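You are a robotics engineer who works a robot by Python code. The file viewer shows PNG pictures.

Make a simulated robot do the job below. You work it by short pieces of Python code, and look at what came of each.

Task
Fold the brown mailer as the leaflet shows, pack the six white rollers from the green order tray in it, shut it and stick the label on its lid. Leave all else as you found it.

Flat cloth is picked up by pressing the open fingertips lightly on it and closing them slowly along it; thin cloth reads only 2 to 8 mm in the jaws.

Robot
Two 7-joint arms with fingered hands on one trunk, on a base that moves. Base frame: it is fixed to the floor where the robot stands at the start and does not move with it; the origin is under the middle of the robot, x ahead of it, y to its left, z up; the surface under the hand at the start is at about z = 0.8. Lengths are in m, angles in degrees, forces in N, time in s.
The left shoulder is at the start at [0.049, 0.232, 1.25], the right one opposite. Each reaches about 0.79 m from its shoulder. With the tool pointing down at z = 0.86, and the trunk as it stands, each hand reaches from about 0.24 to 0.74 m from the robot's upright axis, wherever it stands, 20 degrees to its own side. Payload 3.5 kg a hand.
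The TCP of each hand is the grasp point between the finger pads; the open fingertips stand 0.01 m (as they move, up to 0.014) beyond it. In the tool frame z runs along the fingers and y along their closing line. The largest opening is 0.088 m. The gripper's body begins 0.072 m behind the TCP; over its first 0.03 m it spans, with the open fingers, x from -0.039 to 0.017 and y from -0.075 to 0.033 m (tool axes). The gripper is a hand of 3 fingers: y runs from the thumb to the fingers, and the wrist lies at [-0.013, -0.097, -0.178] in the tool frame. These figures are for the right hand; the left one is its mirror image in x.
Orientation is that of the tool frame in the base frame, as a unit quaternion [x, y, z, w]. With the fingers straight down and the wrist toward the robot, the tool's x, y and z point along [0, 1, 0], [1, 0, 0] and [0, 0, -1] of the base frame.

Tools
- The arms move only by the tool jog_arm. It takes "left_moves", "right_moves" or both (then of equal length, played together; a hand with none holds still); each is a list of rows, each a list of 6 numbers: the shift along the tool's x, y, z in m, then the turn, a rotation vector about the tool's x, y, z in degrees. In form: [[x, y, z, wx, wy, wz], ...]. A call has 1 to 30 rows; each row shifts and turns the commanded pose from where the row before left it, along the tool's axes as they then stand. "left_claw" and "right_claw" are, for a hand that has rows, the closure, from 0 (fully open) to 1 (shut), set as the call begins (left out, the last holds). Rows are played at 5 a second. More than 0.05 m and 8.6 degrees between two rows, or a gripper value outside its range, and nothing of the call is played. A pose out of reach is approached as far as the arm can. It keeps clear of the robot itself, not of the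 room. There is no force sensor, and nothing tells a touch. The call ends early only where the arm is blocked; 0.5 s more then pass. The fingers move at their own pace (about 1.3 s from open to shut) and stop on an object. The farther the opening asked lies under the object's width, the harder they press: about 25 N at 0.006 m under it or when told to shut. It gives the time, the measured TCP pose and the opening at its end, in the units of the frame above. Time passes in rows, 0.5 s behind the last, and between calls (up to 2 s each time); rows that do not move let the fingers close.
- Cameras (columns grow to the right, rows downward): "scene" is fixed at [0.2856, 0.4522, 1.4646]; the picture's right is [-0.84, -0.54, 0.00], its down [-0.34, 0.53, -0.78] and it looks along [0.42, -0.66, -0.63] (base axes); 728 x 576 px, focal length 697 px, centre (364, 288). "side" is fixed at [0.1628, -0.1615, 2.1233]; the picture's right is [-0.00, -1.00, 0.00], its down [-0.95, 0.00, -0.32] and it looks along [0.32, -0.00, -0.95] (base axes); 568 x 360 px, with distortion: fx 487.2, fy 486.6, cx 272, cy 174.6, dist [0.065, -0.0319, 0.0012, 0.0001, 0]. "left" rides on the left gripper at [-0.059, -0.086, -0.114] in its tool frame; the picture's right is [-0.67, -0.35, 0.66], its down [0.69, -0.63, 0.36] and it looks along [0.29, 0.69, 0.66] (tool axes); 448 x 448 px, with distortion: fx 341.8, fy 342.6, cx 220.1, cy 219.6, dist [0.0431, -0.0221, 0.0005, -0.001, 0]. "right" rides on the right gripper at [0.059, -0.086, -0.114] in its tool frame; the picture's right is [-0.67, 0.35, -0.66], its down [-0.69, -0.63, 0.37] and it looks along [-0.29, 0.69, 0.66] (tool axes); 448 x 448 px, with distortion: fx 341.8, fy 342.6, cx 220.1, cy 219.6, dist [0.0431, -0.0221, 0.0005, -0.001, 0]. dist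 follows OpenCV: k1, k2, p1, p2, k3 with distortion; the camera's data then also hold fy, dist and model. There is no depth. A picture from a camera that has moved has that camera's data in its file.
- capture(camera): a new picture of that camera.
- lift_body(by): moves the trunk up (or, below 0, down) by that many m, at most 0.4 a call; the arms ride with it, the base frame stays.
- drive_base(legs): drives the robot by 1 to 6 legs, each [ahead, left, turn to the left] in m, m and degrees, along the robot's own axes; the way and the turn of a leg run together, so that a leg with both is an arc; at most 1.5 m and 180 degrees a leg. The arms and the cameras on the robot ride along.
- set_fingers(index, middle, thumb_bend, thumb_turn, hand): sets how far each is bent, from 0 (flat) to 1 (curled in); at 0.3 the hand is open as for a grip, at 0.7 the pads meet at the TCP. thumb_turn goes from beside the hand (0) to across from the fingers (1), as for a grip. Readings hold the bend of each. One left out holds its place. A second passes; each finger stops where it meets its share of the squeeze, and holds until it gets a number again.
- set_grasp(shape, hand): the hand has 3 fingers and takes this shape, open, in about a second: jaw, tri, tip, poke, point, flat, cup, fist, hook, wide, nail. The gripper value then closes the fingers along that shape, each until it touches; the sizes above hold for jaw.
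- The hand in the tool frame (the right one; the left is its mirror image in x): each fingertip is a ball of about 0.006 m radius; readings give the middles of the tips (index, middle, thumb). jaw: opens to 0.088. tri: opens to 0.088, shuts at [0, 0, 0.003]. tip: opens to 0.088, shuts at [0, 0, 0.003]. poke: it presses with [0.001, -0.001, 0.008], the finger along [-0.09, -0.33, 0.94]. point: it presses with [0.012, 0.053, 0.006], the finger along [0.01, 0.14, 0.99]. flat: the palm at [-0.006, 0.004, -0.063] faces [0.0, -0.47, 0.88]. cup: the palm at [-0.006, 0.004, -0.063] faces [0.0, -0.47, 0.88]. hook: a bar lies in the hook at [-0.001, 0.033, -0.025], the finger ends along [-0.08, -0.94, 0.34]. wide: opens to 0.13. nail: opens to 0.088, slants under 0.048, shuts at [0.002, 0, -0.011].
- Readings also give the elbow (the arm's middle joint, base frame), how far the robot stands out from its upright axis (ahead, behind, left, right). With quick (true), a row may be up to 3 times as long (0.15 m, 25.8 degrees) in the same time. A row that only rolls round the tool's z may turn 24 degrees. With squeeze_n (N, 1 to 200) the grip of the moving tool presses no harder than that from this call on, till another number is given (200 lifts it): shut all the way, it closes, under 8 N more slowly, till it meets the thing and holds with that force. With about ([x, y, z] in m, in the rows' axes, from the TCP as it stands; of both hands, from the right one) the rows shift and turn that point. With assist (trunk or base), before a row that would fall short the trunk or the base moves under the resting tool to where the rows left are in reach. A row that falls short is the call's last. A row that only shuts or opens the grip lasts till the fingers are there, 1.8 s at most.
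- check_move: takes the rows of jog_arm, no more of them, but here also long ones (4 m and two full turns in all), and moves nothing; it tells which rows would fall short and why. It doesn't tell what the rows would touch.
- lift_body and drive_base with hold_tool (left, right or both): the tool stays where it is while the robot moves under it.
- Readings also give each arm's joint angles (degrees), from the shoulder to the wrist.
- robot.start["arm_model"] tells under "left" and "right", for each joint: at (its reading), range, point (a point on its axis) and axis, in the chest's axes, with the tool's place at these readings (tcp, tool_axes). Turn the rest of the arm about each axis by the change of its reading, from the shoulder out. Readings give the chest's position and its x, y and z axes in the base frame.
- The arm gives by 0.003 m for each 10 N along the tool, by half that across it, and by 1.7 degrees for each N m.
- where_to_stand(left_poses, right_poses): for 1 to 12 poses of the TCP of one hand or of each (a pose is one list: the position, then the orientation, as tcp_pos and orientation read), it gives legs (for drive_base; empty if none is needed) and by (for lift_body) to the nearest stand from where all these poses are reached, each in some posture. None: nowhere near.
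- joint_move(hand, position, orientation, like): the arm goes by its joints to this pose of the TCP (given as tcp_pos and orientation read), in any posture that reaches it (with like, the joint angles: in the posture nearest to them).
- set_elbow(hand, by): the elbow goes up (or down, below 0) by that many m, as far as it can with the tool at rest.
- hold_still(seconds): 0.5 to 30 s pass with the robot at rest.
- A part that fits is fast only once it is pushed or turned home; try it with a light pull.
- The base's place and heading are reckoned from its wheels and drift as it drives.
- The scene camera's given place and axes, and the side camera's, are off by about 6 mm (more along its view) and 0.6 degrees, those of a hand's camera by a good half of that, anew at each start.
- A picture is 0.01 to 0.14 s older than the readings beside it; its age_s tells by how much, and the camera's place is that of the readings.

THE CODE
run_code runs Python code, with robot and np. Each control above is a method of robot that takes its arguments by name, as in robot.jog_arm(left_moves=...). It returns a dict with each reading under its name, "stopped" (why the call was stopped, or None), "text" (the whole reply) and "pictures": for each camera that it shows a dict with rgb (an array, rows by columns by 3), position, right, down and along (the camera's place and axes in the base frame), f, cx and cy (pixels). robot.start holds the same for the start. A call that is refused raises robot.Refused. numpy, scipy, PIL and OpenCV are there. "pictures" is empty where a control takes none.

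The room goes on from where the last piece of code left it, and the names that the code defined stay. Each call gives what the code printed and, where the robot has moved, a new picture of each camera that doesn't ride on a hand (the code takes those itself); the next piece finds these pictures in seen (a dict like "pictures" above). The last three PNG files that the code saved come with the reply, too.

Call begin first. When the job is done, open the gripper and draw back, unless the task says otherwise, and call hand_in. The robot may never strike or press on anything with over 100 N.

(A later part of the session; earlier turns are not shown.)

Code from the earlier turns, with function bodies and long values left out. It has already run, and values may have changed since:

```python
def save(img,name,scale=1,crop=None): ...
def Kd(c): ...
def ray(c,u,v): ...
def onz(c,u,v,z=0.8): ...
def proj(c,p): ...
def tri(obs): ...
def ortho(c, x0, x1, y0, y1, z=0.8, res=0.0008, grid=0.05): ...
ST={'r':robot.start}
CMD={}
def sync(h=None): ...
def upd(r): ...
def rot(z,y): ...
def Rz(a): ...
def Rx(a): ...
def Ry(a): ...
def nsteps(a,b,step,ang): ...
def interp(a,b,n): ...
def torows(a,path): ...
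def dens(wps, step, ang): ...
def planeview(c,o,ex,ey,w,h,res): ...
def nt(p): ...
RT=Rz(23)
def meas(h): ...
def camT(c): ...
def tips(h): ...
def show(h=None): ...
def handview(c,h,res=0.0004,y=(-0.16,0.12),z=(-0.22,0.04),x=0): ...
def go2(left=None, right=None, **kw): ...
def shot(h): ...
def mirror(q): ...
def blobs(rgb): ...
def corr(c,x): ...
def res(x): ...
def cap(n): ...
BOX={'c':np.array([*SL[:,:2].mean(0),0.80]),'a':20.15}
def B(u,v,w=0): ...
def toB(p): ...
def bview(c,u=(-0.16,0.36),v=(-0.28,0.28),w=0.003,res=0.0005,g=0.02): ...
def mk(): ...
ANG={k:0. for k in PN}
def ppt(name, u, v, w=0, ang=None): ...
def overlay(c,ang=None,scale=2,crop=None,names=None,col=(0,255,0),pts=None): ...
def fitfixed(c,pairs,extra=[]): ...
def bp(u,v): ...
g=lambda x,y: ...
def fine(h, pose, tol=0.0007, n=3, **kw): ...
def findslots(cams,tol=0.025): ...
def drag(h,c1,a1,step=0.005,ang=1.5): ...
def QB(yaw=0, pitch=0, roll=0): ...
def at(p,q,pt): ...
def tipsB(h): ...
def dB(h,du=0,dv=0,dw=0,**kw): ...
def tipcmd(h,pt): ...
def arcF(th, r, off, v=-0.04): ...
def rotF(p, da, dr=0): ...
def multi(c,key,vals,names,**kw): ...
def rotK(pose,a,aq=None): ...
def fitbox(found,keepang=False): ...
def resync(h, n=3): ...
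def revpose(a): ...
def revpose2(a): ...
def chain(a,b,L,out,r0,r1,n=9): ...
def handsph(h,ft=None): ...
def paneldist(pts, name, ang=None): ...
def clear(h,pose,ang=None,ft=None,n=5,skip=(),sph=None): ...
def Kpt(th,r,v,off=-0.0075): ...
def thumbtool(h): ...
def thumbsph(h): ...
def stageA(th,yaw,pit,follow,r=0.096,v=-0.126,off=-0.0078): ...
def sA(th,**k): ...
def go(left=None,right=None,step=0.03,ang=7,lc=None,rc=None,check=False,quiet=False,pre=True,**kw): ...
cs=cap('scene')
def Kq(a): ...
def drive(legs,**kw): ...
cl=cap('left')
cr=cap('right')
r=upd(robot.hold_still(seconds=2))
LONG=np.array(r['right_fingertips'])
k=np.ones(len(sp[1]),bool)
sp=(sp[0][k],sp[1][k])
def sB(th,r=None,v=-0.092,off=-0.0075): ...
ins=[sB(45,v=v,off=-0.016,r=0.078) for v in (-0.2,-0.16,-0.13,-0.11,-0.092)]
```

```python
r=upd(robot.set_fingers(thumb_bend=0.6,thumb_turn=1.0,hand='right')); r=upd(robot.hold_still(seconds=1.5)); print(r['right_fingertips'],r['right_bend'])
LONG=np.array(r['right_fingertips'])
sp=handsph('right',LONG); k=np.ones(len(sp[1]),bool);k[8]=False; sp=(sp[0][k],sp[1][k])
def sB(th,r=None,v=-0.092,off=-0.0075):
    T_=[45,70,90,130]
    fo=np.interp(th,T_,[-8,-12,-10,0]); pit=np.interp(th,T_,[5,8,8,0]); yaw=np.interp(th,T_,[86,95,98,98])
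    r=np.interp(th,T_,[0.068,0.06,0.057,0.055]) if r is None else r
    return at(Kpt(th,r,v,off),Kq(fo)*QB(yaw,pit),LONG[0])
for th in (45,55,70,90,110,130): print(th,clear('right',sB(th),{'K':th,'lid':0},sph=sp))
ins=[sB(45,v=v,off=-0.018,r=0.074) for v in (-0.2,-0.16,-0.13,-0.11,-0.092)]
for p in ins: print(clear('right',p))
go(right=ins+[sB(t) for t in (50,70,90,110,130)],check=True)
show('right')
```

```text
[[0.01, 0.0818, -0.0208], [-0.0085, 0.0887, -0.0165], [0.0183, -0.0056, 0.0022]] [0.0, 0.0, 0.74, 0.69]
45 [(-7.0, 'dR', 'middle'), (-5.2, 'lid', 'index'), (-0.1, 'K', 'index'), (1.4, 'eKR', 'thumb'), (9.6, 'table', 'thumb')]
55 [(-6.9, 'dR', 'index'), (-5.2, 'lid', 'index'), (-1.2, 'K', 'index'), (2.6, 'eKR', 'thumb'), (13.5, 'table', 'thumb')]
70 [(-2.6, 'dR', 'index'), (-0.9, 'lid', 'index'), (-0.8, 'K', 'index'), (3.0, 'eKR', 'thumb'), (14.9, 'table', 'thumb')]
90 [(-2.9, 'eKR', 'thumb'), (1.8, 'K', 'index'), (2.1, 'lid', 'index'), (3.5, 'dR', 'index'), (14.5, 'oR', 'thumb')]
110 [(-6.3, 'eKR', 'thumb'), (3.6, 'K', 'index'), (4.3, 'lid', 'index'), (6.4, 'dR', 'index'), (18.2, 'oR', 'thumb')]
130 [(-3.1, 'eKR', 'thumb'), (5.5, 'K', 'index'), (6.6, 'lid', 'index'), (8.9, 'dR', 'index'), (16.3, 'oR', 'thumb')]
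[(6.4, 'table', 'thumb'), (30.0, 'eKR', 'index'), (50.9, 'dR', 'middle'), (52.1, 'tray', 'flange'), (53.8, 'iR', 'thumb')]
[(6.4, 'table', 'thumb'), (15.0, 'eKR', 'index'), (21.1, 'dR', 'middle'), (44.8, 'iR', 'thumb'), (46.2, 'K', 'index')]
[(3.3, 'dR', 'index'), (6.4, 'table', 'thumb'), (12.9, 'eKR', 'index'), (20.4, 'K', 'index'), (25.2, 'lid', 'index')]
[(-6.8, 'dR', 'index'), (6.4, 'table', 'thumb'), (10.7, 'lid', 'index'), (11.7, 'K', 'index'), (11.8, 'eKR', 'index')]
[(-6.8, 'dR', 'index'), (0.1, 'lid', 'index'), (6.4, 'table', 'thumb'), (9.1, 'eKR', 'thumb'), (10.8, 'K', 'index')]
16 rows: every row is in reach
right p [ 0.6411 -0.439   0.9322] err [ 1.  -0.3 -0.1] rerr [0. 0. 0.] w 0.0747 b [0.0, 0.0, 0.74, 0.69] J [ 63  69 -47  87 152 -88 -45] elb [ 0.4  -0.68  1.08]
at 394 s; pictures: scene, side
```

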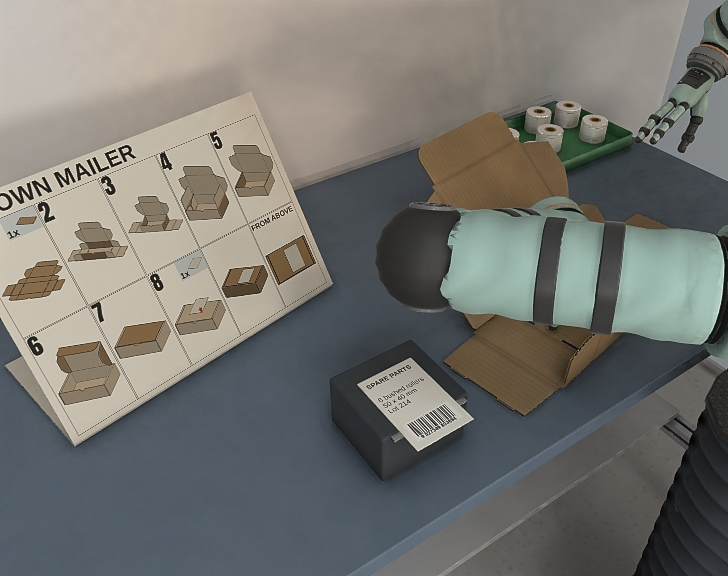

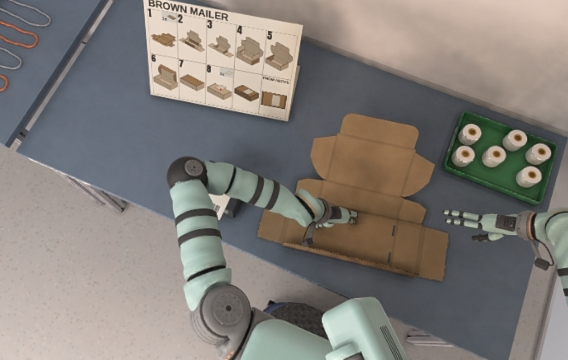

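```python
r=upd(robot.set_grasp(shape='jaw',hand='right')); go(right=[CMD['right']]*5,rc=0.55,quiet=True)
r=upd(robot.set_fingers(index=0.0,middle=0.0,hand='right')); r=upd(robot.hold_still(seconds=1.5)); print(r['right_fingertips'],r['right_bend'])
LONG=np.array(r['right_fingertips'])
sp=handsph('right',LONG); k=np.ones(len(sp[1]),bool);k[8]=False; sp=(sp[0][k],sp[1][k])
for th in (45,55,70,90,110,130): print(th,clear('right',sB(th),{'K':th,'lid':0},sph=sp))
ins=[sB(45,v=v,off=-0.015,r=0.078) for v in (-0.19,-0.16,-0.13,-0.11)]
for p in ins: print(clear('right',p))
assert min(c[0] for c in clear('right',ins[0]))>3
go(right=[(ins[0][0]+[0,0,0.05],ins[0][1])],quiet=True); resync('right')
go(right=ins[:3],step=0.012); print(tipsB('right'))
save(overlay(cap('right'),scale=2,pts=tips('right')),'a.png')
```

```text
[[0.0089, 0.0757, -0.0148], [-0.0105, 0.0834, -0.0106], [-0.0003, -0.0264, 0.0031]] [0.05, 0.06, 0.41, 1.0]
45 [(-6.9, 'dR', 'middle'), (-5.8, 'lid', 'index'), (0.5, 'K', 'index'), (8.7, 'eKR', 'index'), (11.1, 'table', 'thumb')]
55 [(-7.5, 'lid', 'index'), (-7.4, 'dR', 'index'), (-0.9, 'K', 'index'), (7.7, 'eKR', 'index'), (14.0, 'table', 'thumb')]
70 [(-4.7, 'dR', 'index'), (-2.2, 'lid', 'index'), (-1.0, 'K', 'index'), (5.9, 'eKR', 'index'), (14.0, 'table', 'thumb')]
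90 [(1.6, 'K', 'index'), (1.8, 'lid', 'index'), (3.3, 'dR', 'index'), (7.2, 'eKR', 'index'), (16.7, 'table', 'thumb')]
110 [(3.7, 'K', 'index'), (4.1, 'lid', 'index'), (6.5, 'dR', 'index'), (10.1, 'eKR', 'index'), (22.6, 'iR', 'thumb')]
130 [(5.7, 'K', 'index'), (6.6, 'lid', 'index'), (9.2, 'dR', 'index'), (11.9, 'eKR', 'index'), (21.4, 'iR', 'thumb')]
[(12.9, 'table', 'thumb'), (26.8, 'eKR', 'index'), (37.4, 'dR', 'middle'), (62.1, 'tray', 'flange'), (71.2, 'oR', 'index')]
[(12.9, 'table', 'thumb'), (14.3, 'dR', 'middle'), (15.2, 'eKR', 'index'), (46.0, 'K', 'index'), (51.8, 'lid', 'index')]
[(-3.5, 'dR', 'index'), (12.9, 'eKR', 'index'), (12.9, 'table', 'thumb'), (20.0, 'K', 'index'), (23.6, 'lid', 'index')]
[(-7.3, 'dR', 'middle'), (7.2, 'lid', 'index'), (11.4, 'K', 'index'), (12.0, 'eKR', 'index'), (12.9, 'table', 'thumb')]
right p [ 0.7123 -0.3583  0.8245] err [-1.  -0.5  0.1] rerr [-0.1 -0.   0.2] w 0.0937 b [0.02, 0.0, 0.58, 1.0] J [  71   36  -48   46  138 -100  -46] elb [ 0.48 -0.54  1.03]
[[ 136.  -127.3   51. ]
 [ 155.6 -115.9   48.3]
 [ 133.7 -232.2   19.1]]
at 405 s; pictures: scene, side, a.png
```

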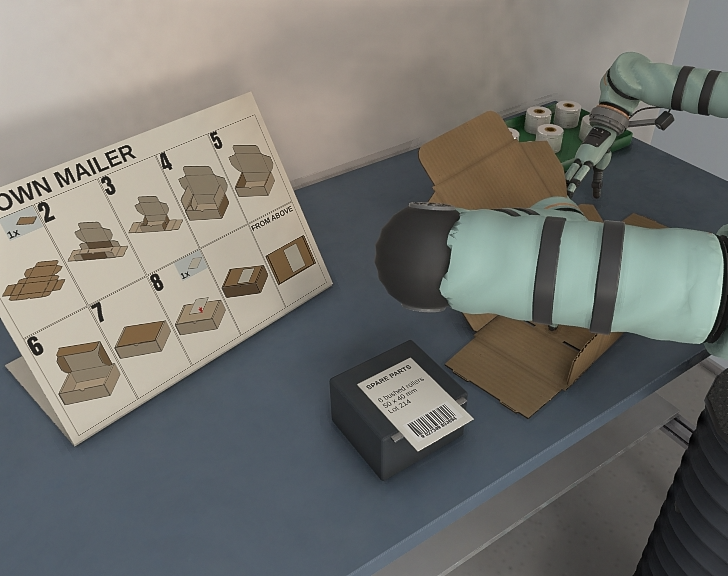

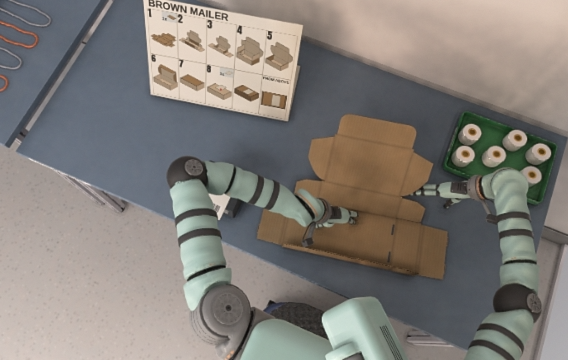

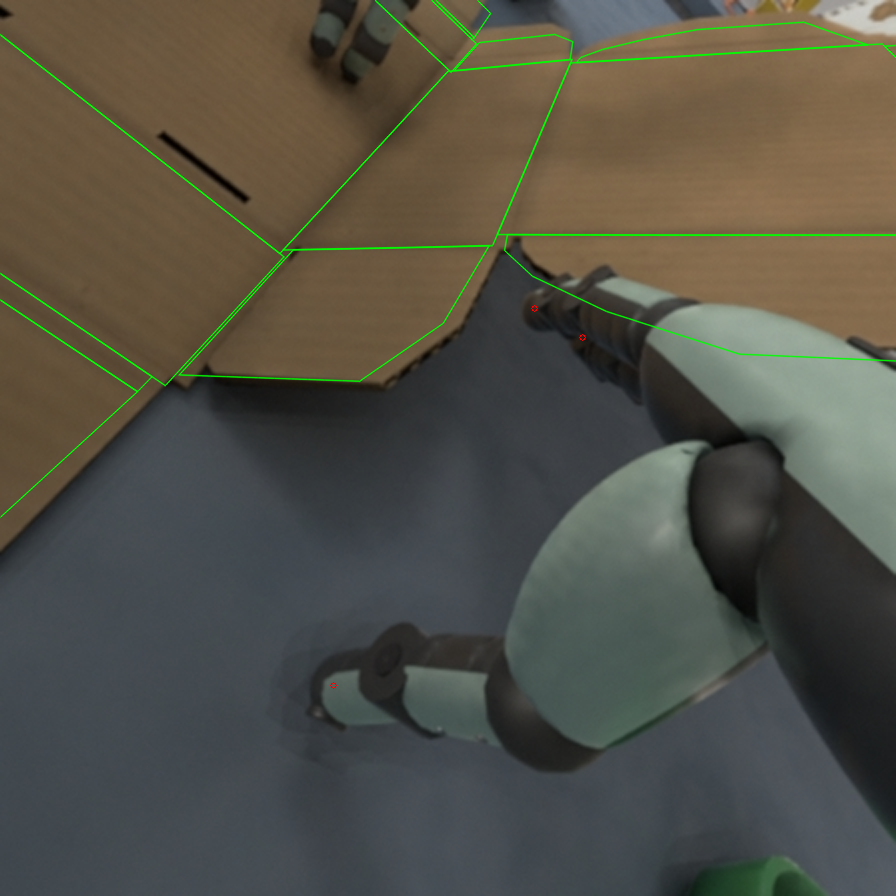

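```python
dB('right',dv=-0.003,quiet=True)
cl=cap('left');cr=cap('right');fitbox(findslots([cl,cr,cap('scene')])); print(tipsB('right'),tipsB('left'))
LONG=np.array(ST['r']['right_fingertips']); SPf=handsph('right')
path=[sB(t,v=v,off=o,r=r_) for t,v,o,r_ in ((48,-0.130,-0.015,0.078),(55,-0.128,-0.014,0.078),(62,-0.124,-0.012,0.077),(70,-0.115,-0.010,0.074),(75,-0.10,-0.009,0.066),(80,-0.09,-0.008,0.058))]
for p,t in zip(path,(48,55,62,70,75,80)): print(t,clear('right',p,{'K':t,'lid':0},n=4))
go(right=path[:4],step=0.006,ang=3)
im1=overlay(cap('right'),{'K':70},scale=2)
go(right=path[4:],step=0.006,ang=3)
im2=overlay(cap('right'),{'K':80},scale=2)
save(np.hstack([im1,im2]),'a.png')
```

```text
BOX {'c': array([ 0.543 , -0.1784,  0.8   ]), 'a': 10.73204196816784} 4 [[0.4, 1.6], [-0.7, 1.5], [0.4, -2.2], [-0.1, -0.9]]
[[ 136.3 -128.6   52.8]
 [ 156.  -120.5   47.7]
 [ 131.8 -235.4   19. ]] [[32.   3.3 11.3]
 [44.2  9.3  9. ]
 [ 1.7 97.7 11.1]]
48 [(-0.2, 'dR', 'index'), (8.3, 'table', 'thumb'), (12.9, 'eKR', 'index'), (20.0, 'K', 'index')]
55 [(-1.2, 'dR', 'index'), (12.1, 'eKR', 'index'), (13.9, 'table', 'thumb'), (18.0, 'K', 'index')]
62 [(-1.5, 'dR', 'index'), (9.8, 'eKR', 'index'), (13.7, 'K', 'index'), (17.1, 'lid', 'index')]
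70 [(0.1, 'dR', 'index'), (5.8, 'eKR', 'index'), (6.0, 'K', 'index'), (8.5, 'lid', 'index')]
75 [(1.3, 'dR', 'index'), (1.5, 'K', 'index'), (1.5, 'lid', 'index'), (5.0, 'eKR', 'index')]
80 [(0.5, 'K', 'index'), (1.0, 'lid', 'index'), (1.5, 'dR', 'index'), (5.7, 'eKR', 'index')]
right p [ 0.693  -0.3443  0.8325] err [0.4 1.1 0.6] rerr [-0.3  0.1 -0.1] w 0.095 b [0.0, 0.0, 0.58, 1.0] J [  73   31  -48   38  148 -114  -47] elb [ 0.49 -0.51  1.03]
right p [ 0.6733 -0.3233  0.8198] err [-0.7 -0.3 -1.5] rerr [-0.2 -0.  -0.4] w 0.096 b [0.0, 0.0, 0.58, 1.0] J [  69   33  -47   49  144 -108  -45] elb [ 0.48 -0.52  1.01]
at 410 s; pictures: scene, side, a.png
```

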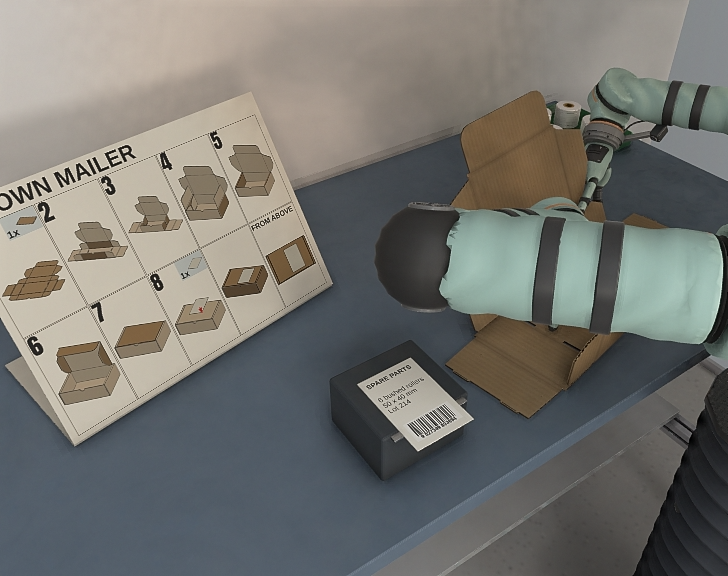

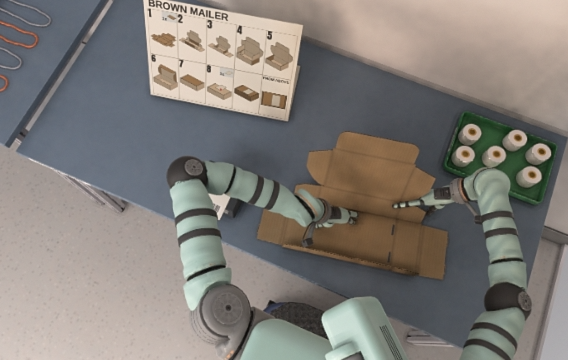

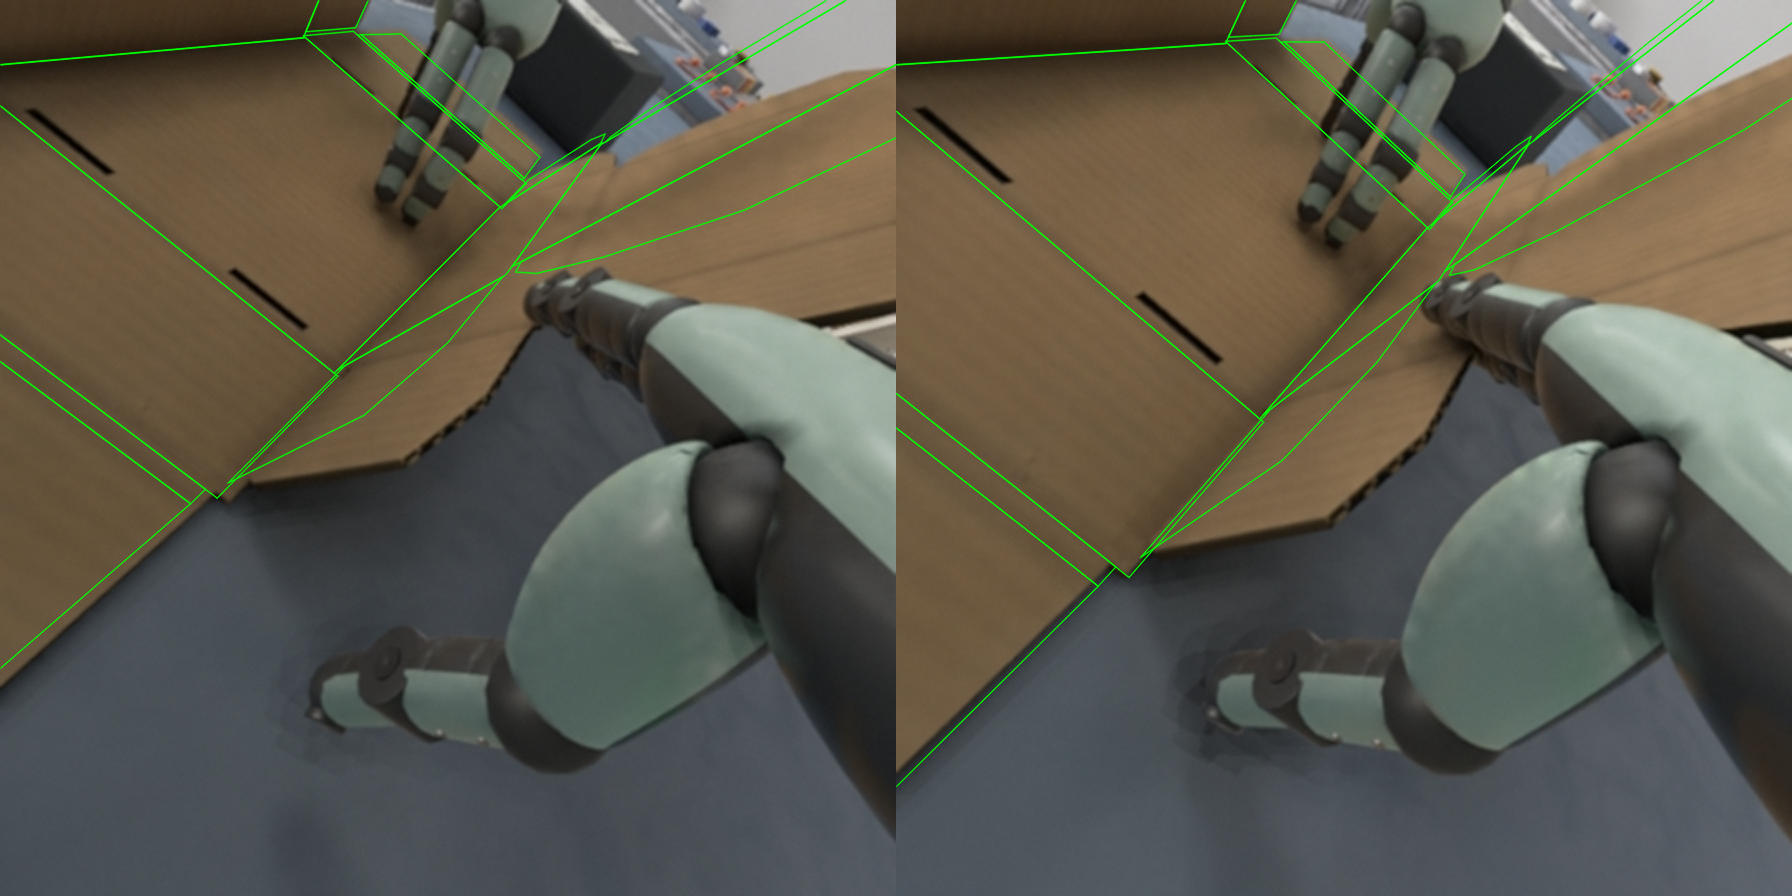

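```python
cl=cap('left');cr=cap('right');cs=cap('scene');fitbox(findslots([cl,cr,cs])); print(tipsB('right'),ST['r']['right_fingertips'])
save(np.hstack([multi(cr,'K',[55,60,65],['K','lid','eKR','dR'],scale=2),multi(cl,'K',[55,60,65],['K','lid','eKR','dR'],scale=2)]),'a.png')
save(multi(cs,'K',[55,60,65],['K','lid','dL','dR','tuck'],scale=4,crop=(420,60,680,300)),'b.png')
```

```text
BOX {'c': array([ 0.5426, -0.1781,  0.8   ]), 'a': 10.419987154390562} 5 [[-0.1, 0.5], [-0.9, 0.6], [0.6, -0.7], [0.5, -0.1], [-0.1, -0.2]]
[[  89.4  -90.4   54.6]
 [ 107.4  -78.9   49. ]
 [ 104.2 -192.6   13. ]] [[0.0107, 0.0813, -0.0208], [-0.0092, 0.0903, -0.0175], [-0.0003, -0.027, 0.0026]]
at 410 s; pictures: a.png, b.png
```

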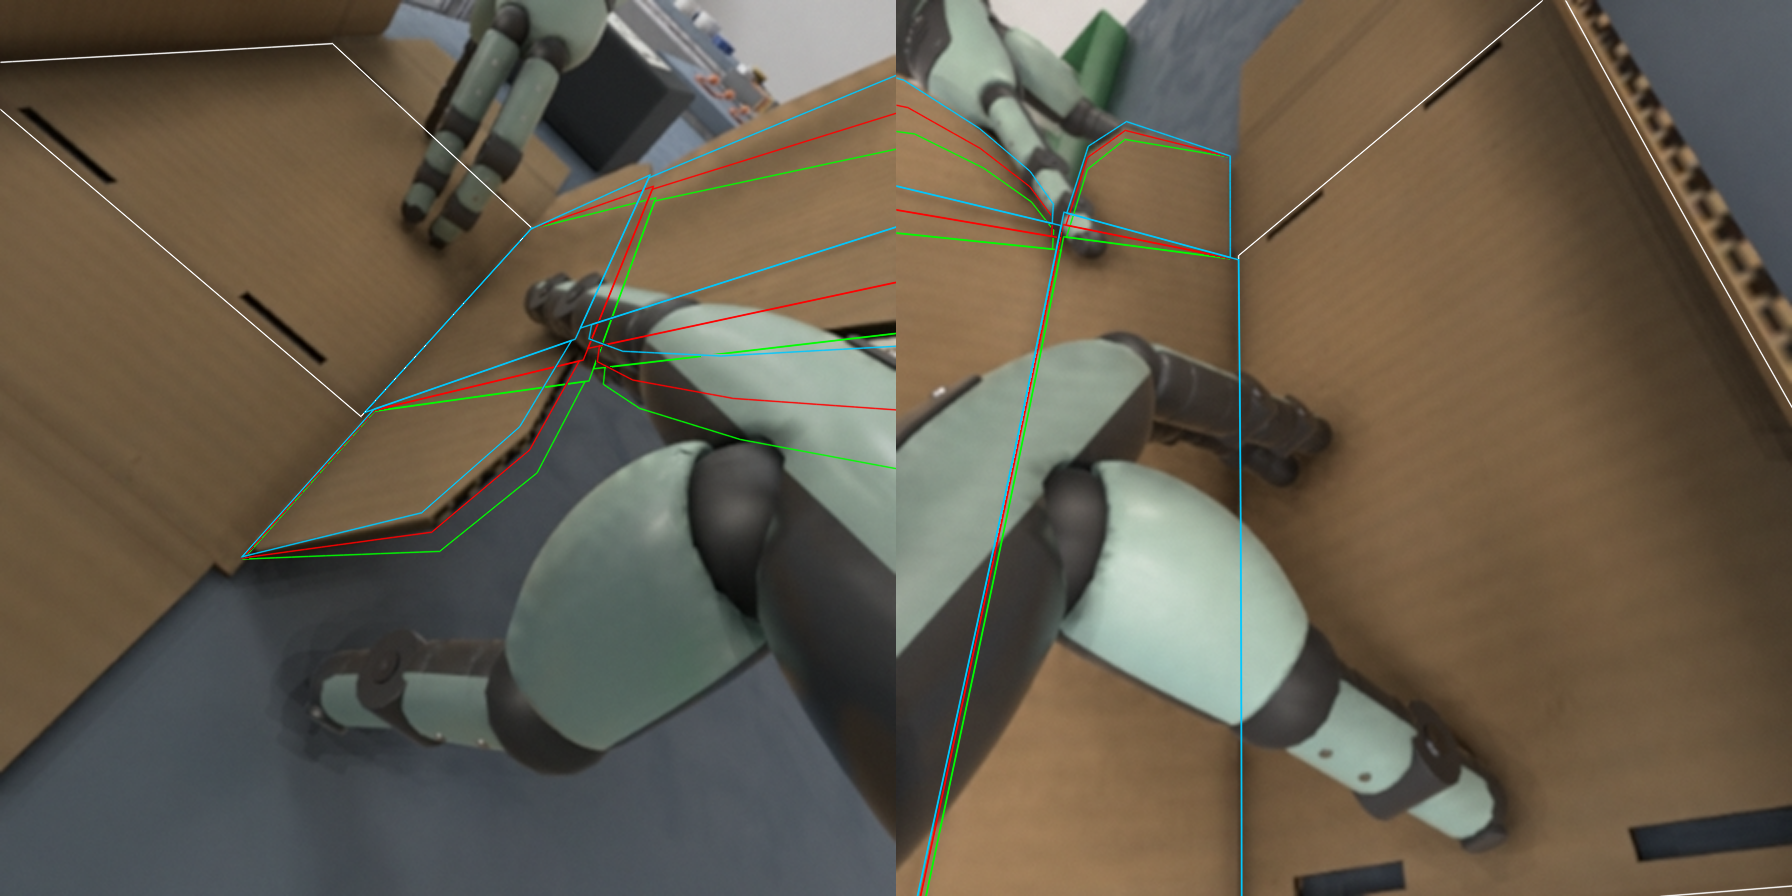

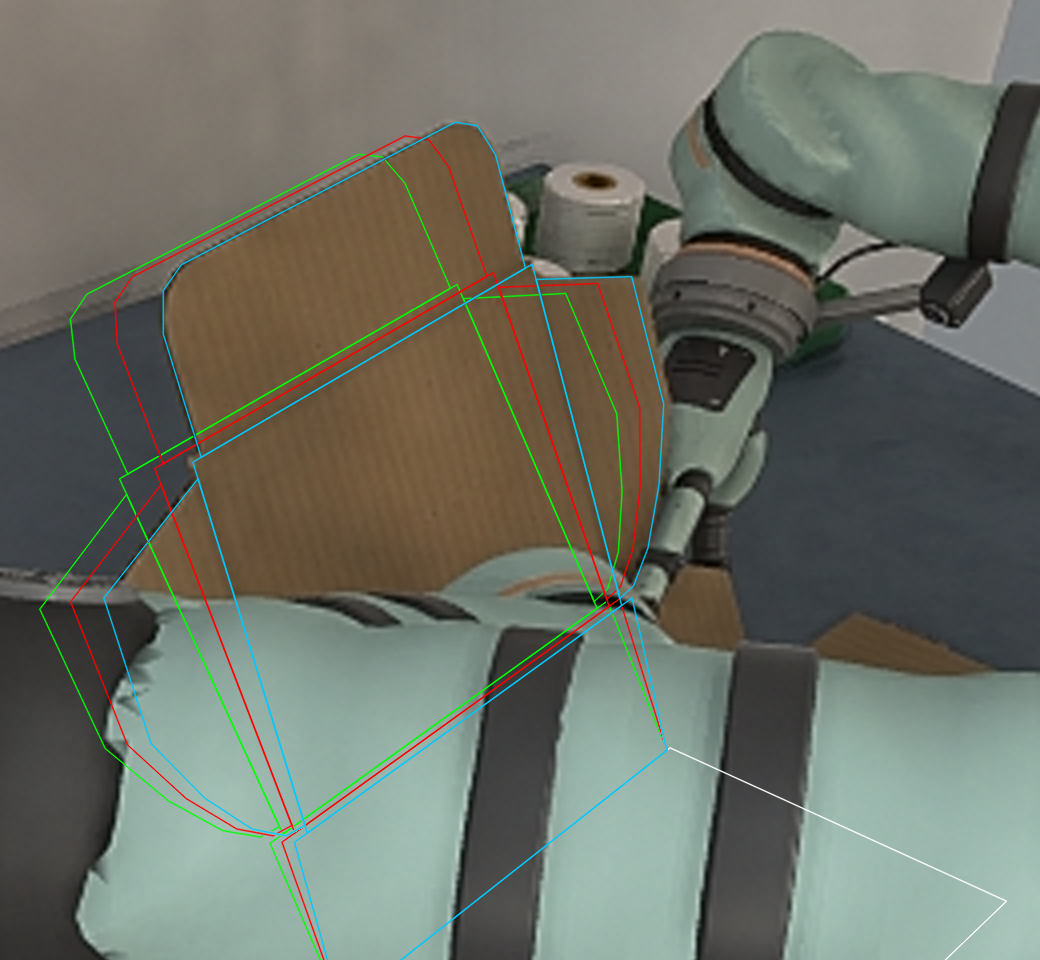

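```python
MID=np.array(ST['r']['right_fingertips'][1])
def sC(th,r=0.058,v=-0.082,off=-0.0075):
    T_=[60,90,130]
    fo=np.interp(th,T_,[-12,2,40]); yaw=np.interp(th,T_,[94,90,90])
    return at(Kpt(th,r,v,off),Kq(fo)*QB(yaw,8),MID)
for t in (60,75,90,110,130): print(t,clear('right',sC(t),{'K':t,'lid':0},n=5))
print(clear('left',CMD['left'],{'K':92,'lid':0},n=5))
go(right=[sC(t) for t in (62,70,90,110,130)],check=True)
go(right=[sC(t) for t in range(62,93,5)],step=0.006,ang=3)
cr=cap('right');cl=cap('left')
save(np.hstack([overlay(cr,{'K':92},scale=2),overlay(cl,{'K':92},scale=2)]),'a.png')
go(right=[sC(t) for t in range(87,59,-5)],step=0.008,ang=3)
```

```text
60 [(-7.5, 'dR', 'middle'), (-6.2, 'lid', 'middle'), (-2.4, 'K', 'middle'), (6.3, 'table', 'thumb'), (8.4, 'eKR', 'index')]
75 [(-5.7, 'dR', 'middle'), (-3.7, 'lid', 'middle'), (-1.4, 'K', 'middle'), (8.5, 'eKR', 'index'), (13.5, 'table', 'thumb')]
90 [(-2.3, 'dR', 'middle'), (-1.2, 'lid', 'middle'), (-0.4, 'K', 'middle'), (8.9, 'eKR', 'index'), (13.9, 'iR', 'thumb')]
110 [(-1.6, 'dR', 'middle'), (-0.8, 'lid', 'middle'), (-0.3, 'K', 'middle'), (8.9, 'eKR', 'index'), (12.4, 'iR', 'thumb')]
130 [(-0.9, 'dR', 'middle'), (-0.4, 'lid', 'middle'), (-0.1, 'K', 'middle'), (8.1, 'iR', 'thumb'), (8.8, 'eKR', 'index')]
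[(-3.8, 'floor', 'middle'), (-1.0, 'table', 'middle'), (10.2, 'oL', 'thumb'), (15.9, 'K', 'middle'), (16.0, 'dL', 'flange')]
10 rows: every row is in reach
right p [ 0.639  -0.3314  0.8299] err [-2.8  0.3  0.6] rerr [-0.2  0.5 -0.2] w 0.0936 b [0.02, 0.03, 0.58, 1.0] J [ 54  46 -39  85 125 -86 -43] elb [ 0.42 -0.61  0.98]
right p [ 0.6674 -0.3288  0.8206] err [-0.4 -1.4  0.1] rerr [0.2 0.2 0. ] w 0.0947 b [0.0, 0.0, 0.58, 1.0] J [  66   35  -46   56  142 -106  -42] elb [ 0.47 -0.54  1.01]
at 414 s; pictures: scene, side, a.png
```

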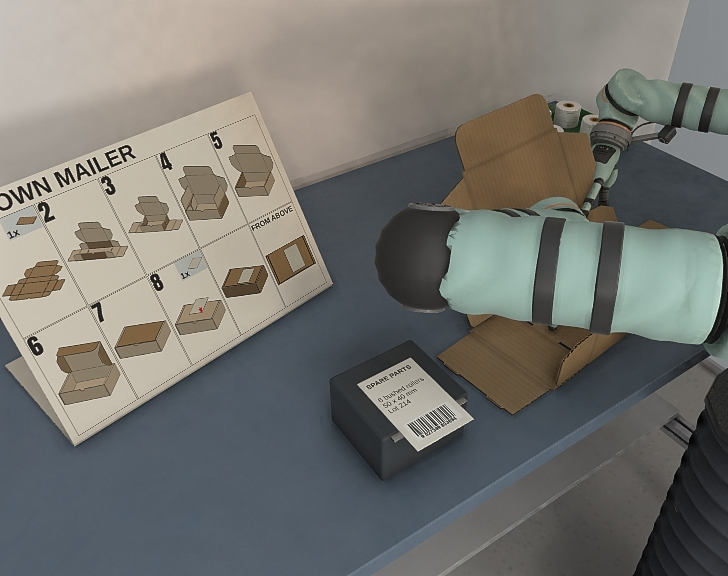

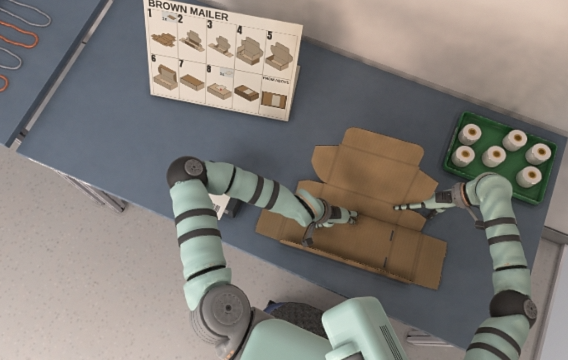

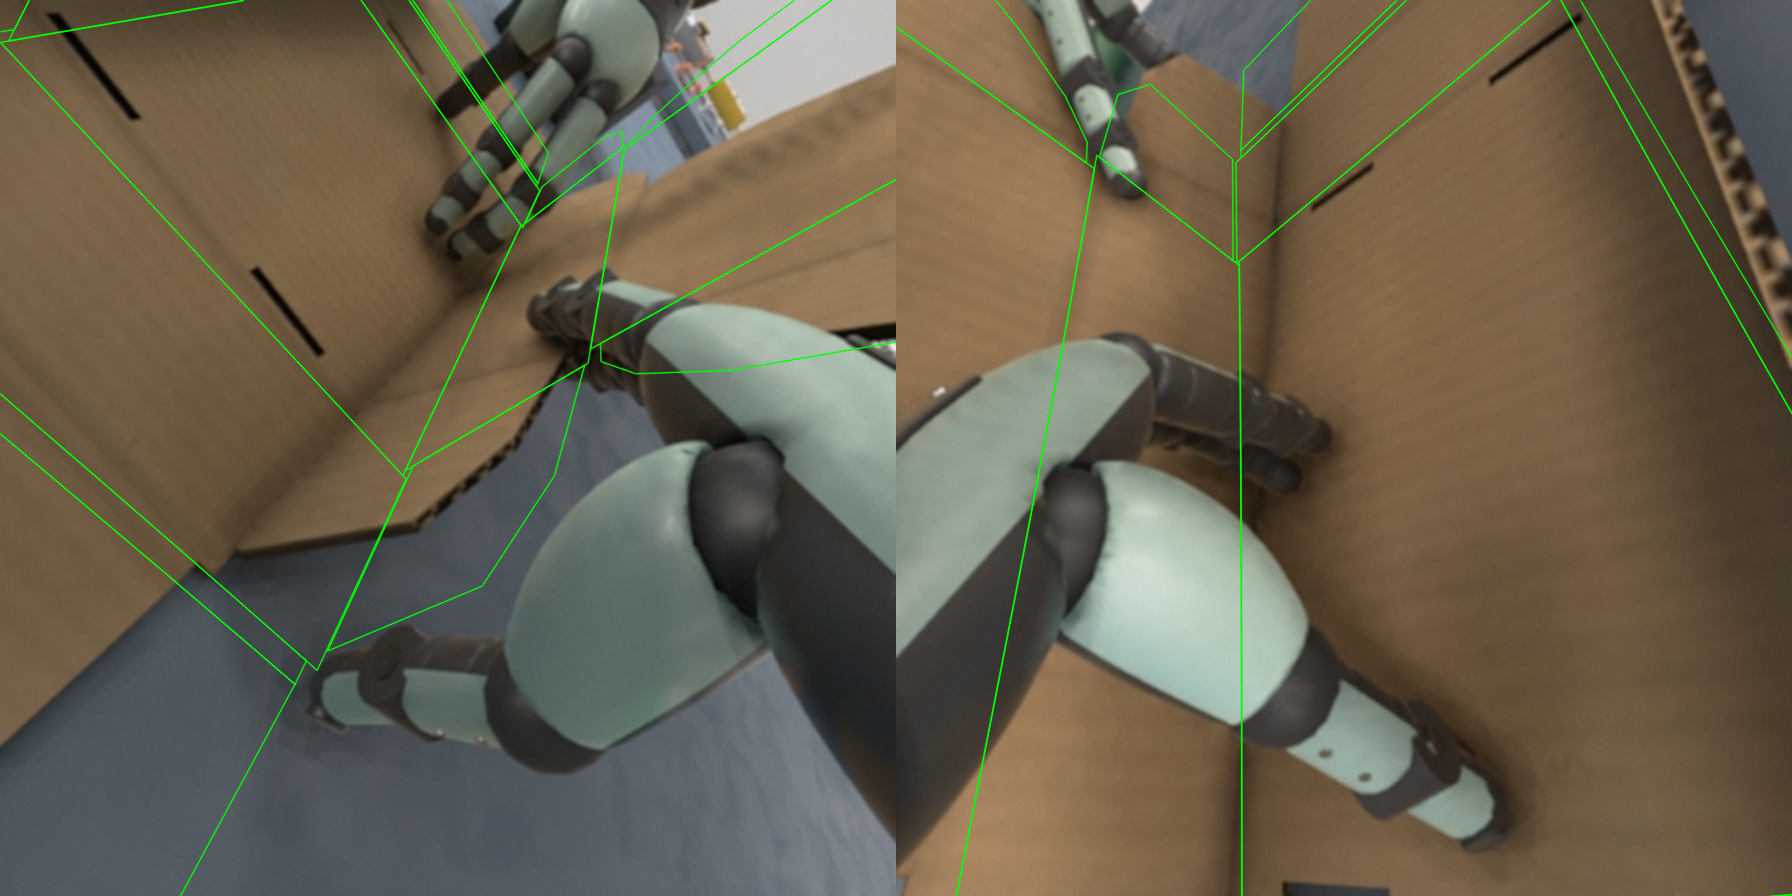

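```python
BOX['a']=5;BOX['c']=np.array([0.535,-0.178,0.8])
cl=cap('left');cr=cap('right');cs=cap('scene');fitbox(findslots([cl,cr,cs])); print(tipsB('right'),tipsB('left')); show()
save(np.hstack([multi(cr,'K',[55,60,65],['K','lid','eKR','dR'],scale=2),multi(cl,'K',[55,60,65],['K','lid','eKR','dR'],scale=2)]),'a.png')
save(multi(cs,'K',[55,60,65],['K','lid','dL','dR','tuck','iL'],scale=3,crop=(420,60,700,430)),'b.png')
```

```text
BOX {'c': array([ 0.5375, -0.1753,  0.8   ]), 'a': 4.0926815629026185} 4 [[1.1, -0.7], [-0.3, 1.1], [-0.1, -0.9], [-0.6, 0.5]]
[[  99.2  -88.5   53.9]
 [ 116.1  -74.7   49.1]
 [ 121.7 -187.5   13.2]] [[37.   3.1 11.9]
 [51.3  7.7 10.1]
 [-3.9 93.4 11.9]]
left p [ 0.5523 -0.1247  0.813 ] err [1.1 1.4 4.5] rerr [-0.3 -0.4  0.2] w 0.088 b [0.3, 0.29, 0.3, 0.97] J [ 82  60 -93 122  59 -40  50] elb [0.44 0.22 1.11]
right p [ 0.6674 -0.3288  0.8206] err [-0.4 -1.4  0.1] rerr [0.2 0.2 0. ] w 0.0947 b [0.0, 0.0, 0.58, 1.0] J [  66   35  -46   56  142 -106  -42] elb [ 0.47 -0.54  1.01]
at 414 s; pictures: a.png, b.png
```

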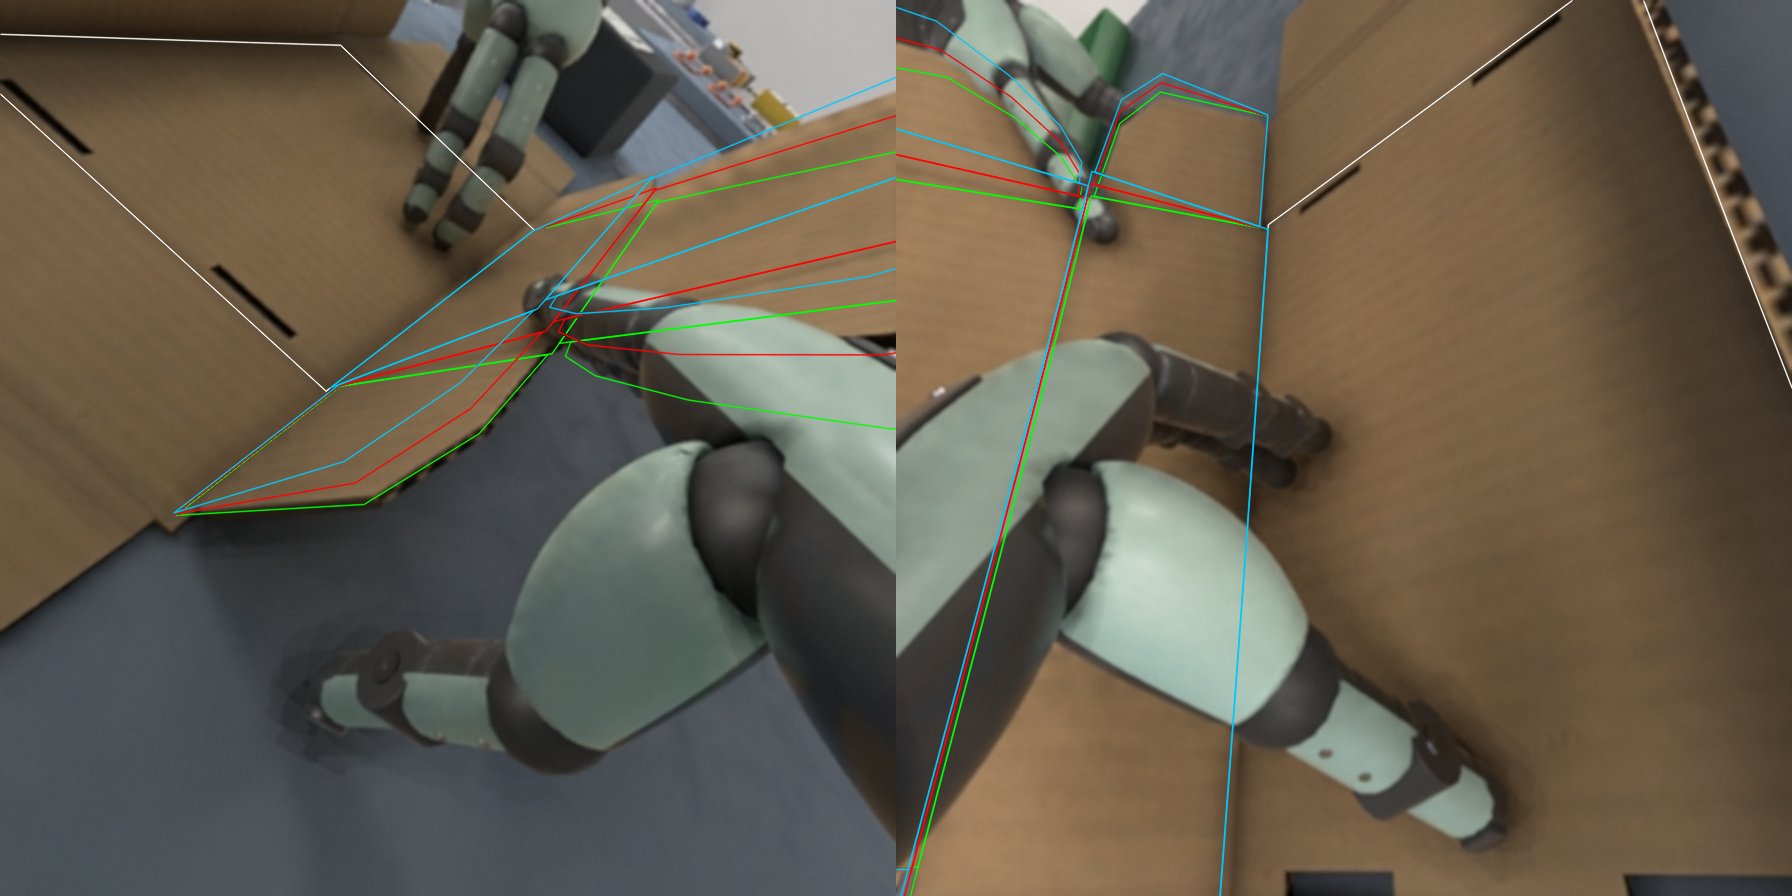

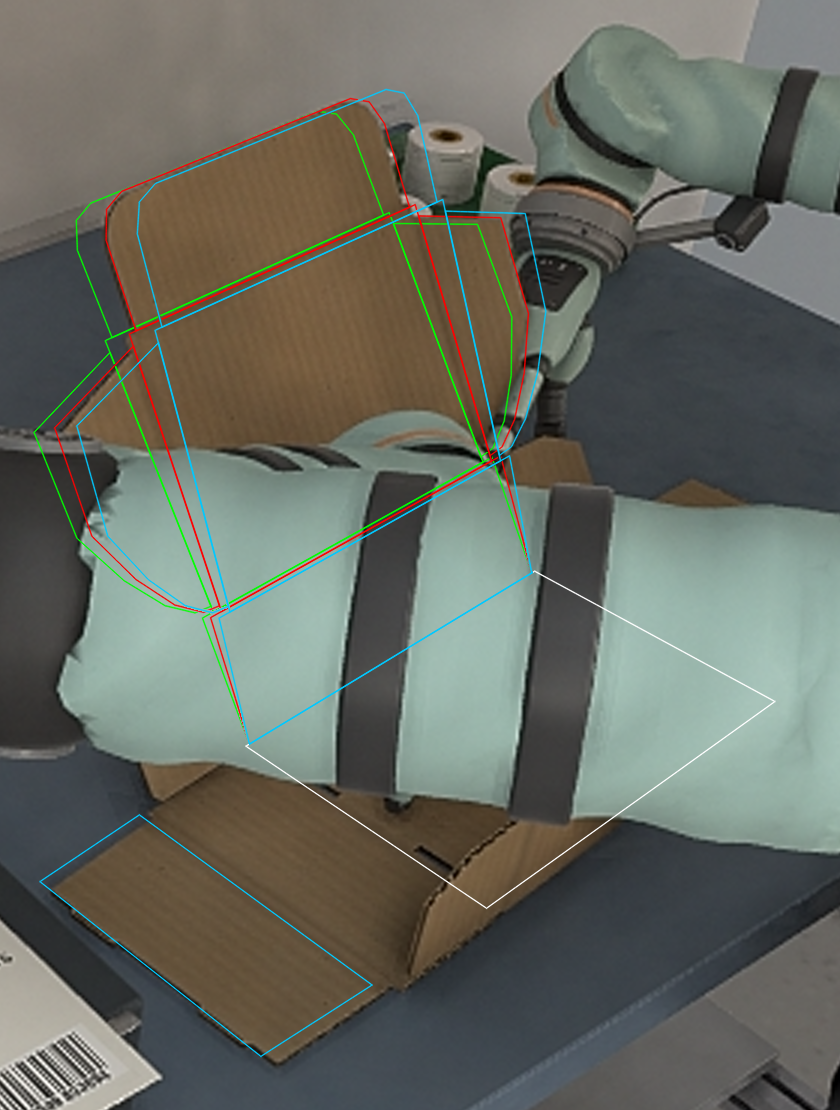

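```python
BOX['a']=5.0;BOX['c']=np.array([0.5355,-0.176,0.8]);ANG['K']=55
for yaw in (-20,-35,-150,-165):
    ps=(B(0,0.215,0.012),QB(yaw))
    print(yaw,[clear('left',ps,{'K':k,'lid':0},n=3,skip=('iL','sL','oL')) for k in (90,135)])
    go(left=[(B(0.0,0.08,0.1),QB(-68)),(B(0,0.215,0.1),QB(yaw)),ps],check=True)
```

```text
-20 [[(2.4, 'table', 'middle'), (22.0, 'eKL', 'index'), (40.7, 'eFL', 'thumb')], [(2.4, 'table', 'middle'), (5.2, 'eKL', 'index'), (36.9, 'dL', 'palm')]]
14 rows: every row is in reach
-35 [[(2.4, 'table', 'middle'), (14.5, 'eKL', 'middle'), (30.6, 'disp', 'flange')], [(-4.0, 'eKL', 'index'), (2.4, 'table', 'middle'), (30.6, 'disp', 'flange')]]
12 rows: every row is in reach
-150 [[(2.4, 'table', 'middle'), (19.6, 'eFL', 'middle'), (24.0, 'disp', 'cam')], [(2.4, 'table', 'middle'), (19.6, 'eFL', 'middle'), (24.0, 'disp', 'cam')]]
19 rows: every row is in reach
-165 [[(2.4, 'table', 'middle'), (15.4, 'eFL', 'middle'), (18.5, 'dL', 'flange')], [(2.4, 'table', 'middle'), (15.4, 'eFL', 'middle'), (24.1, 'disp', 'cam')]]
21 rows: every row is in reach
at 414 s; pictures: scene, side
```

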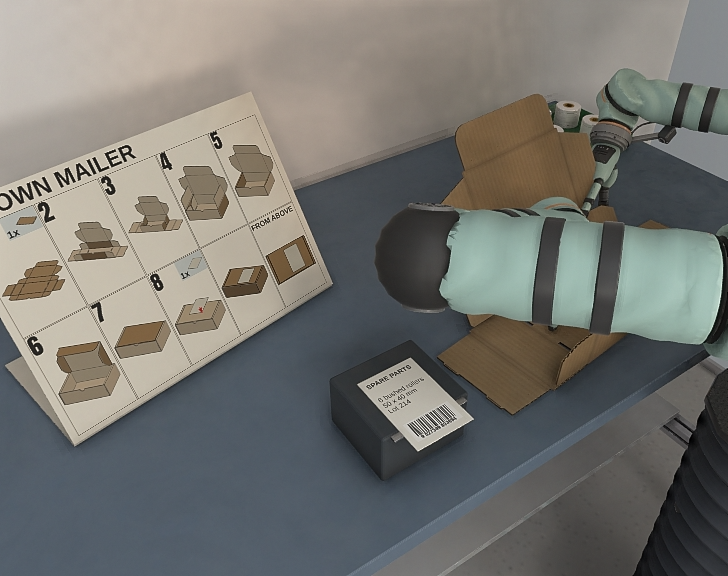

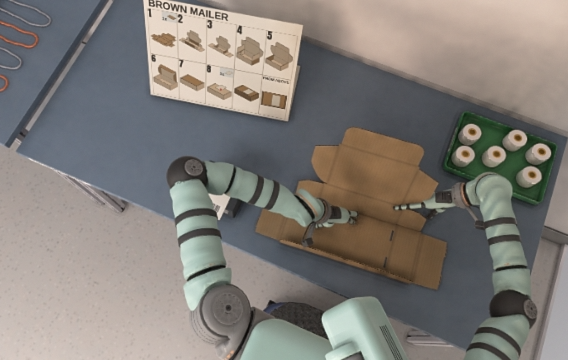

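```python
dB('left',dw=0.015,step=0.005,quiet=True)
go(left=[(B(0.0,0.08,0.1),QB(-68)),(B(0,0.218,0.1),QB(-15)),(B(0,0.218,0.03),QB(-15))],step=0.02)
resync('left')
cl=cap('left');cr=cap('right');cs=cap('scene');fitbox(findslots([cl,cr,cs]))
go(left=(B(0.0,0.218,0.016),QB(-15)),step=0.008,quiet=True)
go(left=(B(0.0,0.218,0.004),QB(-15)),step=0.003); print(tipsB('left'),tipsB('right'))
go(right=[sC(t) for t in range(58,101,6)],step=0.008,ang=4)
cl=cap('left');cr=cap('right');cs=cap('scene')
save(np.hstack([overlay(cr,{'K':100},scale=2),overlay(cl,{'K':100},scale=2)]),'a.png')
save(overlay(cs,{'K':100},scale=3,crop=(420,60,728,430)),'b.png')
fitbox(findslots([cl,cr,cs]))
```

```text
left p [0.5172 0.0422 0.8297] err [ 0.7  1.  -0.3] rerr [-0.1  0.2 -0. ] w 0.088 b [0.3, 0.3, 0.3, 0.97] J [ 12  56 -15 139  62 -95  69] elb [0.23 0.28 0.94]
BOX {'c': array([ 0.5389, -0.1674,  0.8   ]), 'a': 2.915603037748057} 3 [[0.0, 1.2], [0.3, -1.0], [-0.3, -0.2]]
left p [0.5275 0.0498 0.8098] err [-0.3 -0.6  5.8] rerr [ 0.  -1.2  0.2] w 0.0879 b [0.3, 0.29, 0.3, 0.97] J [  9  54 -15 135  56 -87  61] elb [0.22 0.27 0.93]
[[ 46.9 198.7   8.7]
 [ 51.8 212.8   7.6]
 [-47.9 230.3   8.1]] [[  99.   -92.7   52.7]
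 [ 115.3  -79.    46.3]
 [ 123.1 -191.5   14. ]]
right p [ 0.6118 -0.3321  0.8301] err [-1.3  0.7  1.3] rerr [-0.1 -0.1 -0.2] w 0.0995 b [0.0, 0.02, 0.59, 1.0] J [ 44  51 -36 103 109 -72 -38] elb [ 0.38 -0.64  0.97]
BOX {'c': array([ 0.523 , -0.1665,  0.8   ]), 'a': 2.915603037748057} 1 [[0.0, 0.0]]
at 428 s; pictures: scene, side, a.png, b.png
```

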